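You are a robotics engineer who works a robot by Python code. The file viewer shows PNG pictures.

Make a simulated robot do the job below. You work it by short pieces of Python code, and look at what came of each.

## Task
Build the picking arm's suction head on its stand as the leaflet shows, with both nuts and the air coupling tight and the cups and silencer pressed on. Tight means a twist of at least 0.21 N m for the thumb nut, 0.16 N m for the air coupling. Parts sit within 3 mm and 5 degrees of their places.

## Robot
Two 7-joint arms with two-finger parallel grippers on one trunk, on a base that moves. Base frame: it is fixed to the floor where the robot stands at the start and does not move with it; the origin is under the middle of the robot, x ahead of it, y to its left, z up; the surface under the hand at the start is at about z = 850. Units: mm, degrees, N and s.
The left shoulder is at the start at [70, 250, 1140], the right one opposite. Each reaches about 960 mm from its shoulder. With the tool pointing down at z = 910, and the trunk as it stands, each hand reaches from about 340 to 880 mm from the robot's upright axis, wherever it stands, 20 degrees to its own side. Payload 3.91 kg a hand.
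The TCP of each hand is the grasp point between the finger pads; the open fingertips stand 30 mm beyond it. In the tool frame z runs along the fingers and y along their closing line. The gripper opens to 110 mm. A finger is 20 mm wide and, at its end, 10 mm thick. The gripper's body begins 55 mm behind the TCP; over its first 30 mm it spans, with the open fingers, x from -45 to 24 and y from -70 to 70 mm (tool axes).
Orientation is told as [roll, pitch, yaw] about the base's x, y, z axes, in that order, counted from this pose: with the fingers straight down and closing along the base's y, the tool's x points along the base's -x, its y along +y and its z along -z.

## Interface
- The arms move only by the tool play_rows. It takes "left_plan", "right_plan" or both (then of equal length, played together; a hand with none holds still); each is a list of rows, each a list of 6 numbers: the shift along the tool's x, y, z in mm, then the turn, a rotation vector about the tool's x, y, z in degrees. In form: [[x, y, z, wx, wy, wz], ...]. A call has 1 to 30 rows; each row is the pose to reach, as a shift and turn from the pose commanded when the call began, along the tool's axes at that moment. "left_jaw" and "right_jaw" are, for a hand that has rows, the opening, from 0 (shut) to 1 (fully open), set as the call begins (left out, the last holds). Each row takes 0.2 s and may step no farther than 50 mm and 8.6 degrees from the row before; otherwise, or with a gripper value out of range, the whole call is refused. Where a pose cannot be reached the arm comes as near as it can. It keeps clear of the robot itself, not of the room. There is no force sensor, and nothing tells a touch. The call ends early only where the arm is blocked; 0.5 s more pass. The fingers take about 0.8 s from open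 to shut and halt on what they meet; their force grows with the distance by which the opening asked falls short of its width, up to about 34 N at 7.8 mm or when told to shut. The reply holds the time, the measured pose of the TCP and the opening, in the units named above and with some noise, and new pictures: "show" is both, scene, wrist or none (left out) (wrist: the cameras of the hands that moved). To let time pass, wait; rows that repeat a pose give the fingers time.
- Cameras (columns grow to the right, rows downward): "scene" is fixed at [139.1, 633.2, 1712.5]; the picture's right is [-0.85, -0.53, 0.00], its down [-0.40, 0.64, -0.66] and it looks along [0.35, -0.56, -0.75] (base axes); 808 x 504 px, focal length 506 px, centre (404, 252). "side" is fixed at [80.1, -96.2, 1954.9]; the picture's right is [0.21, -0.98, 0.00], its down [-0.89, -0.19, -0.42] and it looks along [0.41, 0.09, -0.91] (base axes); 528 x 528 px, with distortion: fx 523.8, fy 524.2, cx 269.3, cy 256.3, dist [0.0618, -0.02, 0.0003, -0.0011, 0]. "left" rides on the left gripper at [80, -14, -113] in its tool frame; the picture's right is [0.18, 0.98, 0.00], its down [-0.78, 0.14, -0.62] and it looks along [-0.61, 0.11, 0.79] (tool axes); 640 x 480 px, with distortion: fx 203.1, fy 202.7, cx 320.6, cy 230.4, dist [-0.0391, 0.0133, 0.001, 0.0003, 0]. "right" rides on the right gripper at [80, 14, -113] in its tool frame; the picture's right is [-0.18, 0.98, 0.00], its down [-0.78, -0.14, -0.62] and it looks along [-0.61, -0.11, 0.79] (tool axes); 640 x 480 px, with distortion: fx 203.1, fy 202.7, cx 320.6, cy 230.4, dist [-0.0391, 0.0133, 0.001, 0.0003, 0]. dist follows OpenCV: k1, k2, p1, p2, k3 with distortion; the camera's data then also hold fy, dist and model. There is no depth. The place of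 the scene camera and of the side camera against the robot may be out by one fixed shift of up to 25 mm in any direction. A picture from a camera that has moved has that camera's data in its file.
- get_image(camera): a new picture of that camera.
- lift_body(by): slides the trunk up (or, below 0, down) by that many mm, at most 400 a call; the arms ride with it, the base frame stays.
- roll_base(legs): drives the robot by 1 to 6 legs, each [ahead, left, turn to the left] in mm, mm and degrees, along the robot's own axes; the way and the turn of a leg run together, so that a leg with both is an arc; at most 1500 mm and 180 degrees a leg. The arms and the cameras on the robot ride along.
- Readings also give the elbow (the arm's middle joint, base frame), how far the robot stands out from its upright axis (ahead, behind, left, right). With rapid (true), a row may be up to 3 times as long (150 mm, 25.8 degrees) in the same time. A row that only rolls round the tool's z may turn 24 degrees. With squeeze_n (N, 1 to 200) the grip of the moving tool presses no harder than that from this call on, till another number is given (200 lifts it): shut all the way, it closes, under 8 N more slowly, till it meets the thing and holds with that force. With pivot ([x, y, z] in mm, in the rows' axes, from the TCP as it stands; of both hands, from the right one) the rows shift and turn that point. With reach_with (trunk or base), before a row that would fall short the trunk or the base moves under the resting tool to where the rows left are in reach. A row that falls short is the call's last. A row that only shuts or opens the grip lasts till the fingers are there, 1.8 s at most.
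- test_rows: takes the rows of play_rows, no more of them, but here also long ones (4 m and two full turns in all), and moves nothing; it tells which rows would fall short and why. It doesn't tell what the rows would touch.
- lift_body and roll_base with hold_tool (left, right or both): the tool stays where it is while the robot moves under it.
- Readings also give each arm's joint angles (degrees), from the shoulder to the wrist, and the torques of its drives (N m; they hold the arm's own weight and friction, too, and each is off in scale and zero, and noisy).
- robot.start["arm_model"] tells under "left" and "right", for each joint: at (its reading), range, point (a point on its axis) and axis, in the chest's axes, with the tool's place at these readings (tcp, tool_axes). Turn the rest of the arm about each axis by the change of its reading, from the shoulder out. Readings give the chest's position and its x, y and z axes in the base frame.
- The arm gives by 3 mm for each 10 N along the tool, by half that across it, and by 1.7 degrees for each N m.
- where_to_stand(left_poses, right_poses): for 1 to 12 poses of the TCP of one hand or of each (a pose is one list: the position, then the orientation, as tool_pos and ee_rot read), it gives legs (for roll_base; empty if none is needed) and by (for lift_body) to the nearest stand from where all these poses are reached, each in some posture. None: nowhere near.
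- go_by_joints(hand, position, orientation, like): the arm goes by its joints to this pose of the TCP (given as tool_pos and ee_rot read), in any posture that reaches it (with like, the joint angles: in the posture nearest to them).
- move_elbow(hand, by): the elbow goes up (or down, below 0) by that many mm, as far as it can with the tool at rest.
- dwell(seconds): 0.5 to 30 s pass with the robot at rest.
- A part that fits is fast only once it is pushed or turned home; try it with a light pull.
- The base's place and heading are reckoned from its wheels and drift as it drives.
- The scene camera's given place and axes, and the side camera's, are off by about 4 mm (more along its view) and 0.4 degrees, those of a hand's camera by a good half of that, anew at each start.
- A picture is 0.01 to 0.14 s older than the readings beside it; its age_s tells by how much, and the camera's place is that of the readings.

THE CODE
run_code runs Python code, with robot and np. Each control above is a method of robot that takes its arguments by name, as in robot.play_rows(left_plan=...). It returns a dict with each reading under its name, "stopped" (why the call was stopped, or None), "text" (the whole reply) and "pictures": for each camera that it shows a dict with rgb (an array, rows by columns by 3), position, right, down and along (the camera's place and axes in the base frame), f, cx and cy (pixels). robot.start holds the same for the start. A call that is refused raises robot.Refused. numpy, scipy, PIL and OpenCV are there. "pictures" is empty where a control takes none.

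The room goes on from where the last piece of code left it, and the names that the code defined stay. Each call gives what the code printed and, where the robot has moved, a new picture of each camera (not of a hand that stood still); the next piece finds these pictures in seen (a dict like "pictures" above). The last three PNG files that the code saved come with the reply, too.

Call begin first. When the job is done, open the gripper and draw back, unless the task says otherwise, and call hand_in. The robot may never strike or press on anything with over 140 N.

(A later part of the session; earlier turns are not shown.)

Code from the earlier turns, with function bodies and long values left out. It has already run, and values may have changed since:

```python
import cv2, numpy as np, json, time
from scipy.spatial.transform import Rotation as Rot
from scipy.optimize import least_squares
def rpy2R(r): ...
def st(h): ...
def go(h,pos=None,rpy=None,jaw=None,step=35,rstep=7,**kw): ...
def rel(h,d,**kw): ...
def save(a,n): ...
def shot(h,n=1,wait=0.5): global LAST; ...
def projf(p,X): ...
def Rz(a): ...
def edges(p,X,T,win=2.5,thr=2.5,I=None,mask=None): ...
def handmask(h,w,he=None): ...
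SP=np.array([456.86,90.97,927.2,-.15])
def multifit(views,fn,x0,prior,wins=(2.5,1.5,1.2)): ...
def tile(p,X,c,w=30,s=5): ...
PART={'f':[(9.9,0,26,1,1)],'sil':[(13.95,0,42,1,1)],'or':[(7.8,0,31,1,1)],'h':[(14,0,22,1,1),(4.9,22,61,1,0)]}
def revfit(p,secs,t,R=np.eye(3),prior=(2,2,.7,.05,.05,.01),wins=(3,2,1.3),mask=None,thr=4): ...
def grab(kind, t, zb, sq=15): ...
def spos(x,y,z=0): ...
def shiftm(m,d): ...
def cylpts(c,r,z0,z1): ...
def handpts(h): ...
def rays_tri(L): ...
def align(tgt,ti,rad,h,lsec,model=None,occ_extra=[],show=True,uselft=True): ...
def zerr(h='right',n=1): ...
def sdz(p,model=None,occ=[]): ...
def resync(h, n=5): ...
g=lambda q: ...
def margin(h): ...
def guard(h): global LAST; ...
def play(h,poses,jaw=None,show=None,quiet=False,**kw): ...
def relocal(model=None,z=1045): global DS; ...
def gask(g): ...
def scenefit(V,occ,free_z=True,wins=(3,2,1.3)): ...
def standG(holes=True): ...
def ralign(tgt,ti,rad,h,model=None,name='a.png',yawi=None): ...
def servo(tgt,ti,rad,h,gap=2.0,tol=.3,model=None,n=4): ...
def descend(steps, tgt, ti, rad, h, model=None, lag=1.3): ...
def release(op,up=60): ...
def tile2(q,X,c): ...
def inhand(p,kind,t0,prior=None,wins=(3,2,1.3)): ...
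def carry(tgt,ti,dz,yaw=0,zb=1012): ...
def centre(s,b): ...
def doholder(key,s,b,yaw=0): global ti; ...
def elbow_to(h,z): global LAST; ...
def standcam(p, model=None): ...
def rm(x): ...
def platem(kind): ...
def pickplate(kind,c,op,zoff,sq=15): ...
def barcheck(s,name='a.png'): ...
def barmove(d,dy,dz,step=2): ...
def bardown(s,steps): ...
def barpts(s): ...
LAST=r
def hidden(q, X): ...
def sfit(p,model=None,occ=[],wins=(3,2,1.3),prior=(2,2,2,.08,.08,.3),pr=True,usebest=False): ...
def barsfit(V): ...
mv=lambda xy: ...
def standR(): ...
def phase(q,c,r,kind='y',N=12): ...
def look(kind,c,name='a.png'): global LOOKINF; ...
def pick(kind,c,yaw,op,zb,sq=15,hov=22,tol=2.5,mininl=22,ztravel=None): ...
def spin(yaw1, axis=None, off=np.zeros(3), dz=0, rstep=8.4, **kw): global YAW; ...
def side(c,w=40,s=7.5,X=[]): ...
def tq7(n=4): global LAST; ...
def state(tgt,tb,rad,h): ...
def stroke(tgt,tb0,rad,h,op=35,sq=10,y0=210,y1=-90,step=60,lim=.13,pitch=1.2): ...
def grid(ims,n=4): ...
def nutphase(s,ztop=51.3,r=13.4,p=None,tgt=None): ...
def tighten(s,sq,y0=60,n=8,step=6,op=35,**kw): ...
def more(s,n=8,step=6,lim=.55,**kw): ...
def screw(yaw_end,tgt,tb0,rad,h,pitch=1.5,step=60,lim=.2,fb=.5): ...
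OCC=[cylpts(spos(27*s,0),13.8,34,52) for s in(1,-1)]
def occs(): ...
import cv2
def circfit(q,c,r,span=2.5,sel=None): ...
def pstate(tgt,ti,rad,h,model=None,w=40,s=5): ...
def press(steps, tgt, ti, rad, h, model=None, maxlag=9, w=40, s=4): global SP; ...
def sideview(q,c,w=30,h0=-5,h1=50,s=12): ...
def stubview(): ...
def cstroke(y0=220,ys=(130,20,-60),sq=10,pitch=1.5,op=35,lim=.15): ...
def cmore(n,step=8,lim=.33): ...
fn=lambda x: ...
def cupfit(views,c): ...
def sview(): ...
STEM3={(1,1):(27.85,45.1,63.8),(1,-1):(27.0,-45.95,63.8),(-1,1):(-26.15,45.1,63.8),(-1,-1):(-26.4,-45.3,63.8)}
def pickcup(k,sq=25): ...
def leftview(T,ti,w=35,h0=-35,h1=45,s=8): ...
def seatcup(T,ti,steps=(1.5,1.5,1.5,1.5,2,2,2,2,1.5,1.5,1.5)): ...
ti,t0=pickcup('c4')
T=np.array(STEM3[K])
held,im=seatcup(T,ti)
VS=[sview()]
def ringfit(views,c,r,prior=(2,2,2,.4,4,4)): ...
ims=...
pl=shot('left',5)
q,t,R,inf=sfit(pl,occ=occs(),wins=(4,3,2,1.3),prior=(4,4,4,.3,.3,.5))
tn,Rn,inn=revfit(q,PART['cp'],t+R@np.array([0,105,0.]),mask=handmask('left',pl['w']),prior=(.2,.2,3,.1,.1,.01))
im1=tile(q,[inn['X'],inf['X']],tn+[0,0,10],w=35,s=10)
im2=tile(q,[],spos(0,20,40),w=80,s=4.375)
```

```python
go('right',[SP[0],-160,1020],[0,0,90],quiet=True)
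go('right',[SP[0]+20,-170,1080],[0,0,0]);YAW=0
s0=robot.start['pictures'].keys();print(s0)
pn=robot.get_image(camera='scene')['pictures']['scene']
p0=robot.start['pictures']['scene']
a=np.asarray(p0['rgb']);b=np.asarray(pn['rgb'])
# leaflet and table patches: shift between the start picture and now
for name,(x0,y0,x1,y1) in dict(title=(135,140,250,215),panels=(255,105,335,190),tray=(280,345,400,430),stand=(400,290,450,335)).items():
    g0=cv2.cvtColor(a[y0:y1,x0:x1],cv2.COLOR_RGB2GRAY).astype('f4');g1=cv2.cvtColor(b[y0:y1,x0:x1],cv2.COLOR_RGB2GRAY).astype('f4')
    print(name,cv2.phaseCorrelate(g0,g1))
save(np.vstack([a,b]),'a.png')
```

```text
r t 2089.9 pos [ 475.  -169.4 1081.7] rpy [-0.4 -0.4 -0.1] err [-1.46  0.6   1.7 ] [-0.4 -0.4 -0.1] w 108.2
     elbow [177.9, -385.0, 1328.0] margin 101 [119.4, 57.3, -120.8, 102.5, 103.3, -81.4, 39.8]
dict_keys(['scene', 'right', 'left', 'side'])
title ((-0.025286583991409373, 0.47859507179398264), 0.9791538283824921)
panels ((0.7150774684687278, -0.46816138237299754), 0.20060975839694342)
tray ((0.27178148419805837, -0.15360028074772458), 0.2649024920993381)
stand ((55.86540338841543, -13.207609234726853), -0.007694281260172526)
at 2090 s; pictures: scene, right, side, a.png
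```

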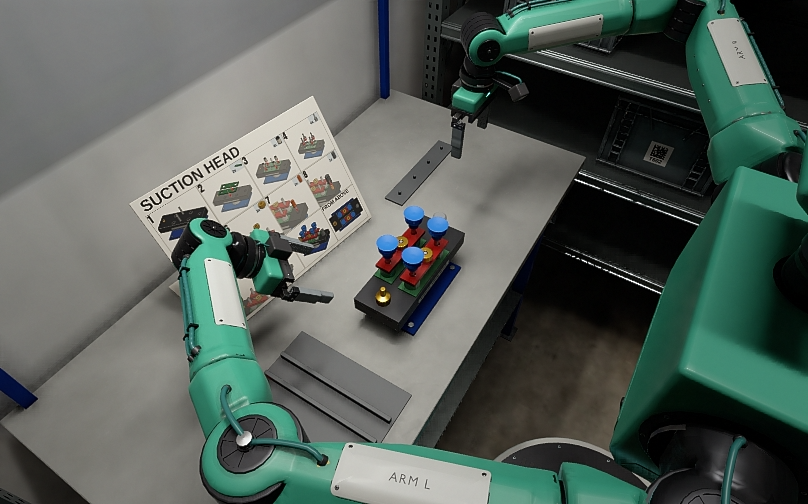

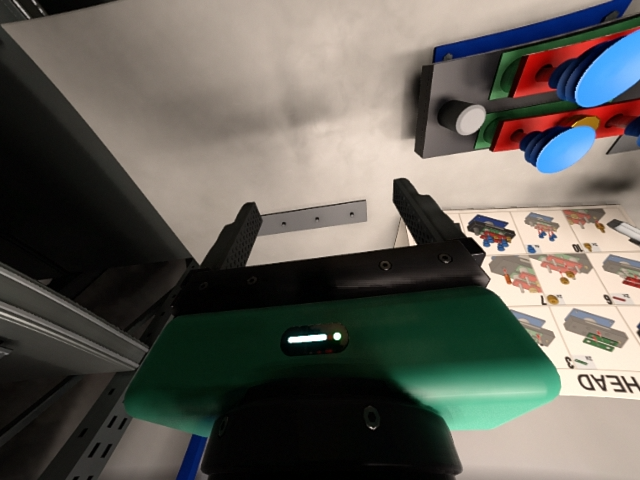

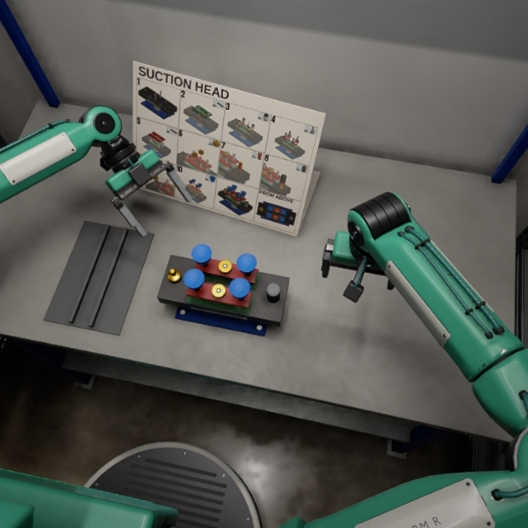

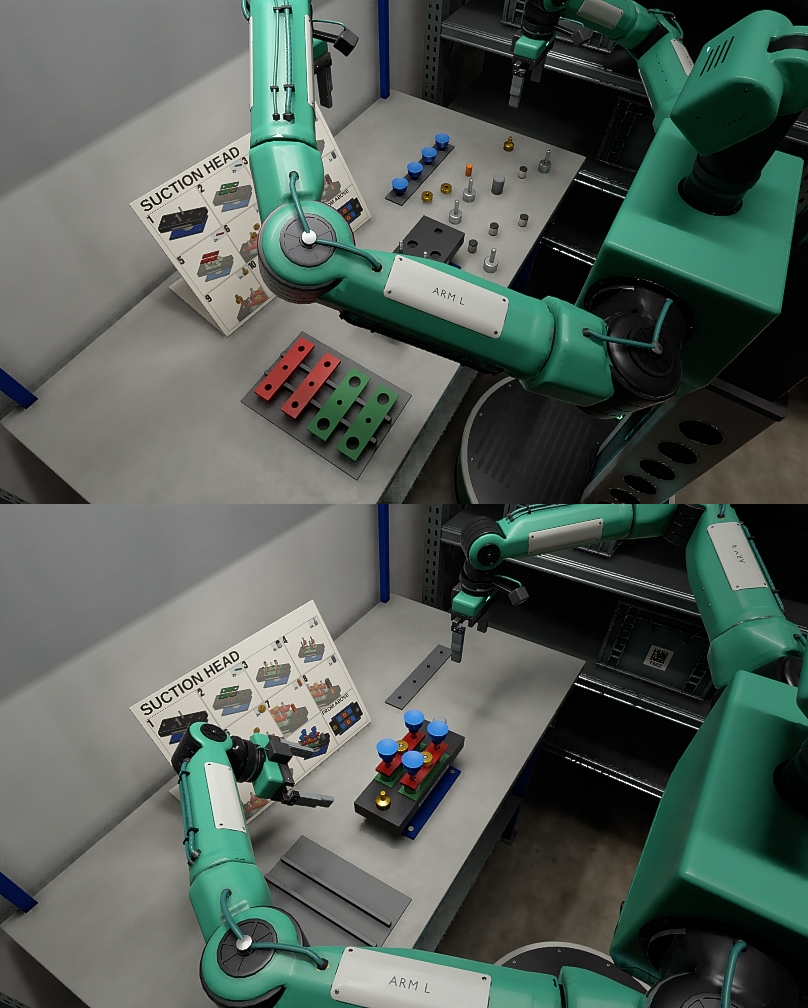

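```python
pl=shot('left',5)
q,t,R,inf=sfit(pl,occ=occs(),wins=(2.5,1.8,1.3),prior=(.8,.8,2.5,.15,.15,.25))
tn,Rn,inn=revfit(q,PART['cp'],t+R@np.array([0,105,0.]),mask=handmask('left',pl['w']),prior=(1,1,3,.1,.1,.01))
print('cp from left',R.T@(tn-t),inn['n'],inn['inl'])
im1=tile(q,[inn['X'],inf['X']],tn+[0,0,10],w=35,s=10)
L=np.asarray(pl['rgb']);crop_=np.rot90(L[95:225,425:555],2)
im2=cv2.resize(np.ascontiguousarray(crop_),(700,700),interpolation=cv2.INTER_CUBIC)
save(np.hstack([im1,im2]),'a.png')
ps=robot.get_image(camera='side')['pictures']['side'];S=np.asarray(ps['rgb'])
save(cv2.resize(np.ascontiguousarray(S[170:345,140:315]),(1050,1050),interpolation=cv2.INTER_CUBIC),'b.png')
```

```text
stand l d [-0.68 -0.18  2.15] [-0.12 -0.01 -0.12] 79 71 [0.31 0.36 0.14]
cp from left [ -0.85 103.92  -0.11] 72 45
at 2090 s; pictures: scene, side, a.png, b.png
```

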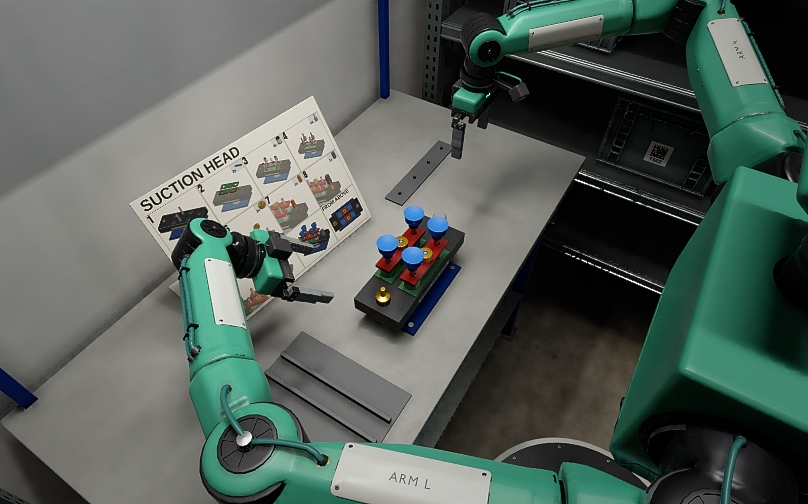

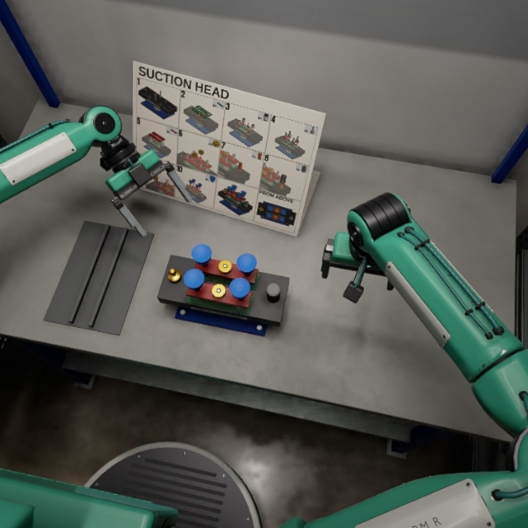

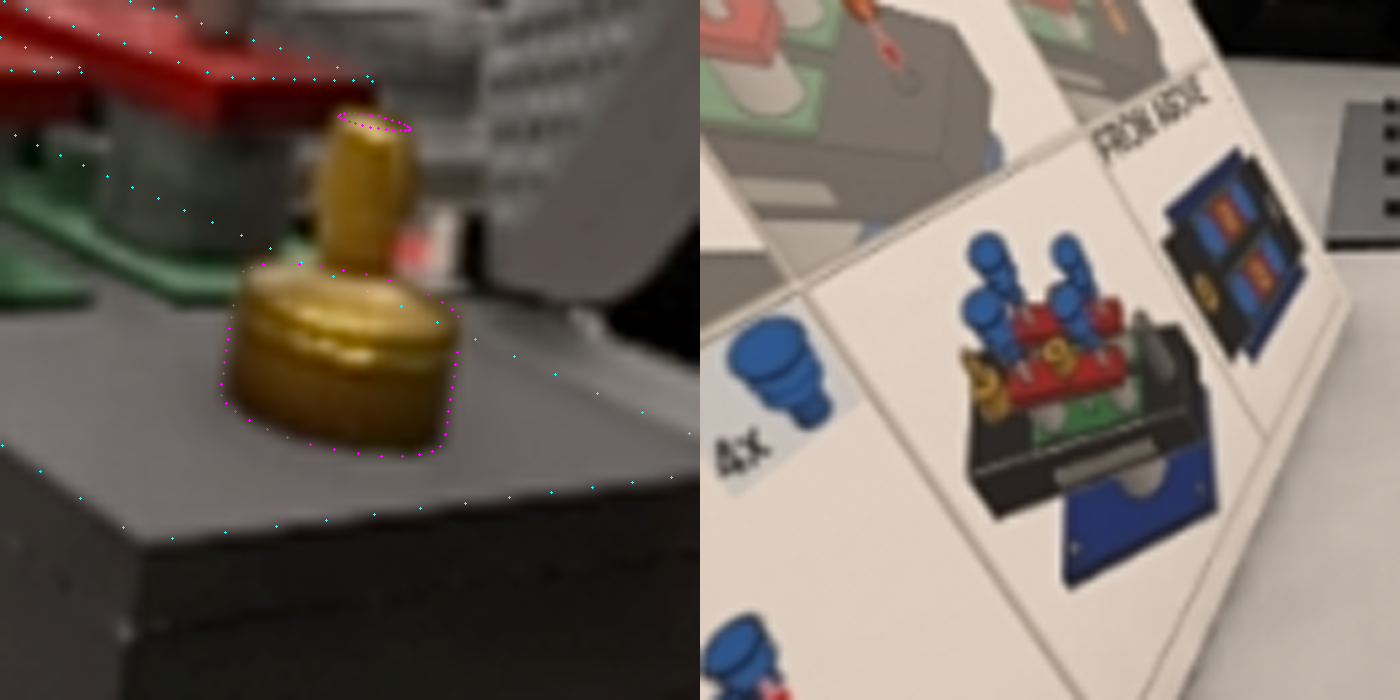

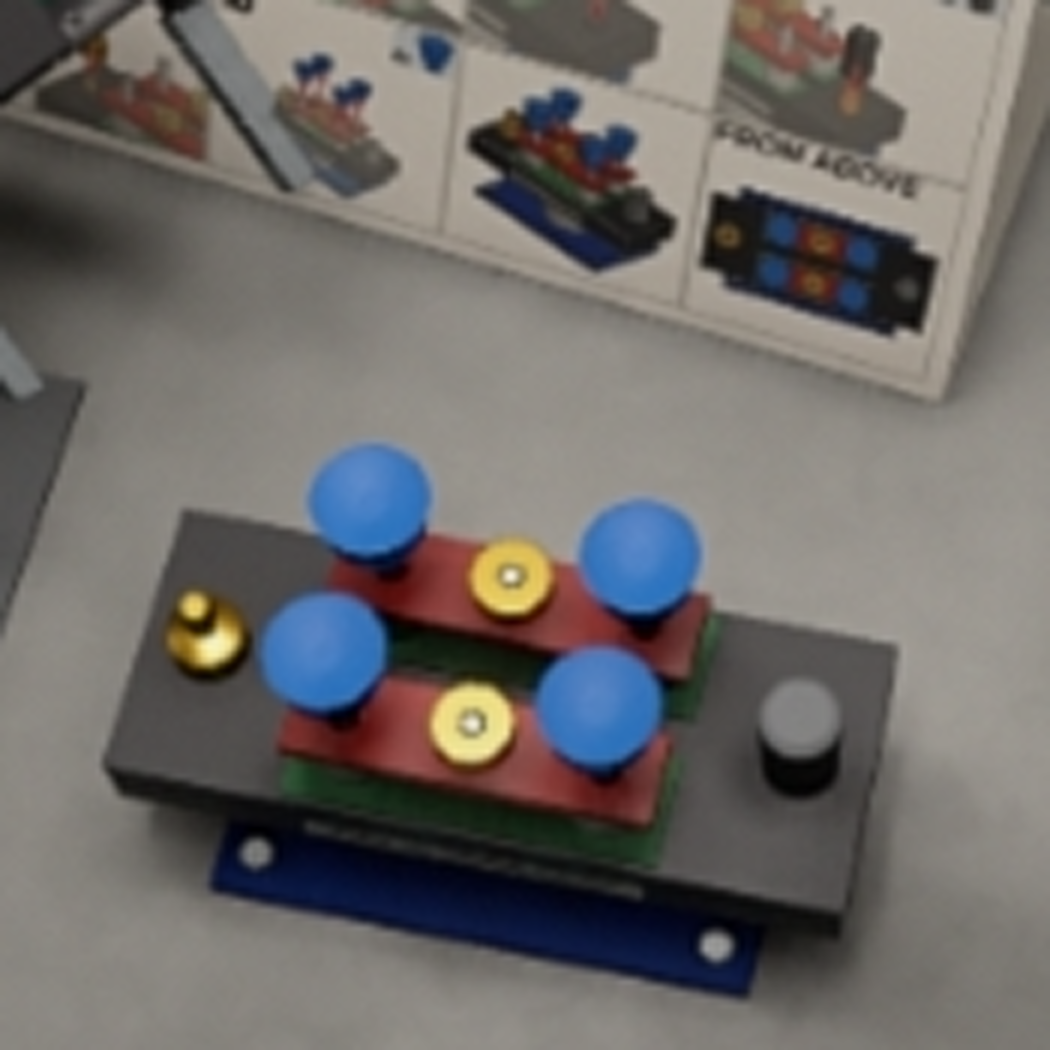

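```python
rel('left',[0,40,50],step=20,quiet=True)
rel('left',[-30,20,50],step=20)
print(margin('left'),margin('right'))
LAST=robot.dwell(seconds=3)
st('right');st('left')
```

```text
l t 2093.4 pos [ 549.4  311.5 1098.4] rpy [   0.1  -49.9 -125.2] err [ 1.11 -0.73 -0.19] [ 0.17 -0.09  0.02] w 109.9
     elbow [321.2, 637.6, 1211.9] margin 46 [89.0, 32.4, -87.2, 69.4, 138.2, -89.4, -87.6]
45.700000000000045 102.30000000000001
r t 2096.4 pos [ 475.7 -168.4 1081.3] rpy [-0.4 -0.4  0.1] err [-0.76  1.6   1.3 ] [-0.4 -0.4  0.1] w 108.2
l t 2096.4 pos [ 549.3  311.4 1098.3] rpy [   0.1  -49.9 -125.2] err [ 1.01 -0.83 -0.29] [ 0.17 -0.09  0.02] w 109.9
at 2096 s; pictures: scene, left, side
```

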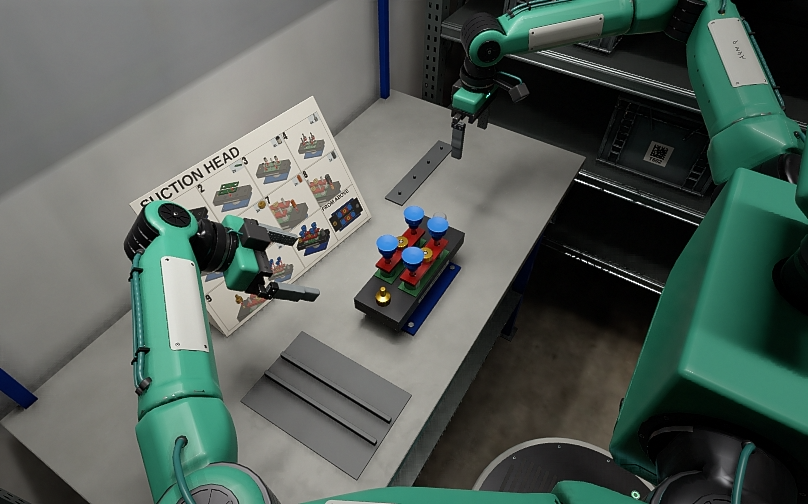

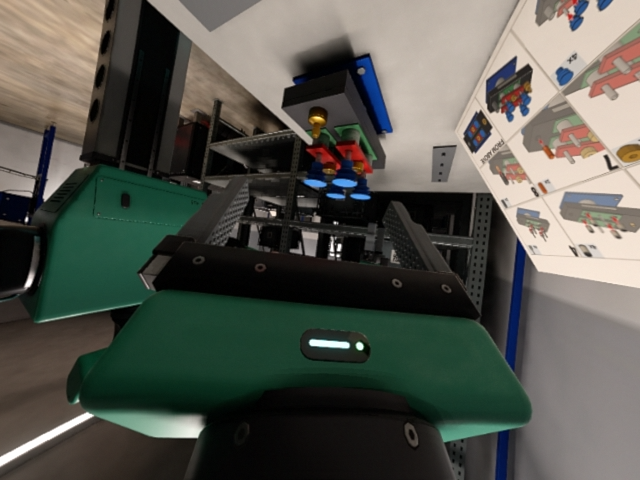

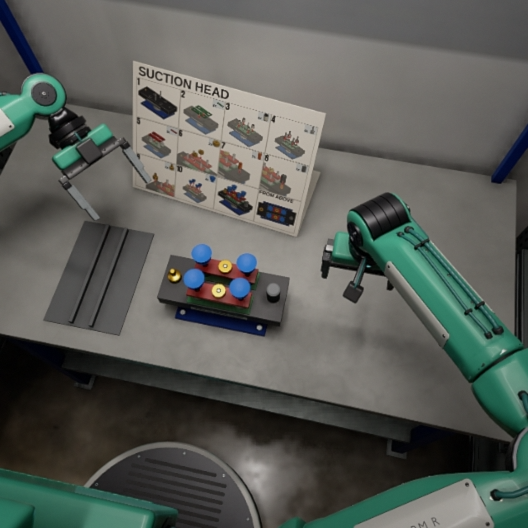

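Request:
hand_in()

```text
Handed in.
```

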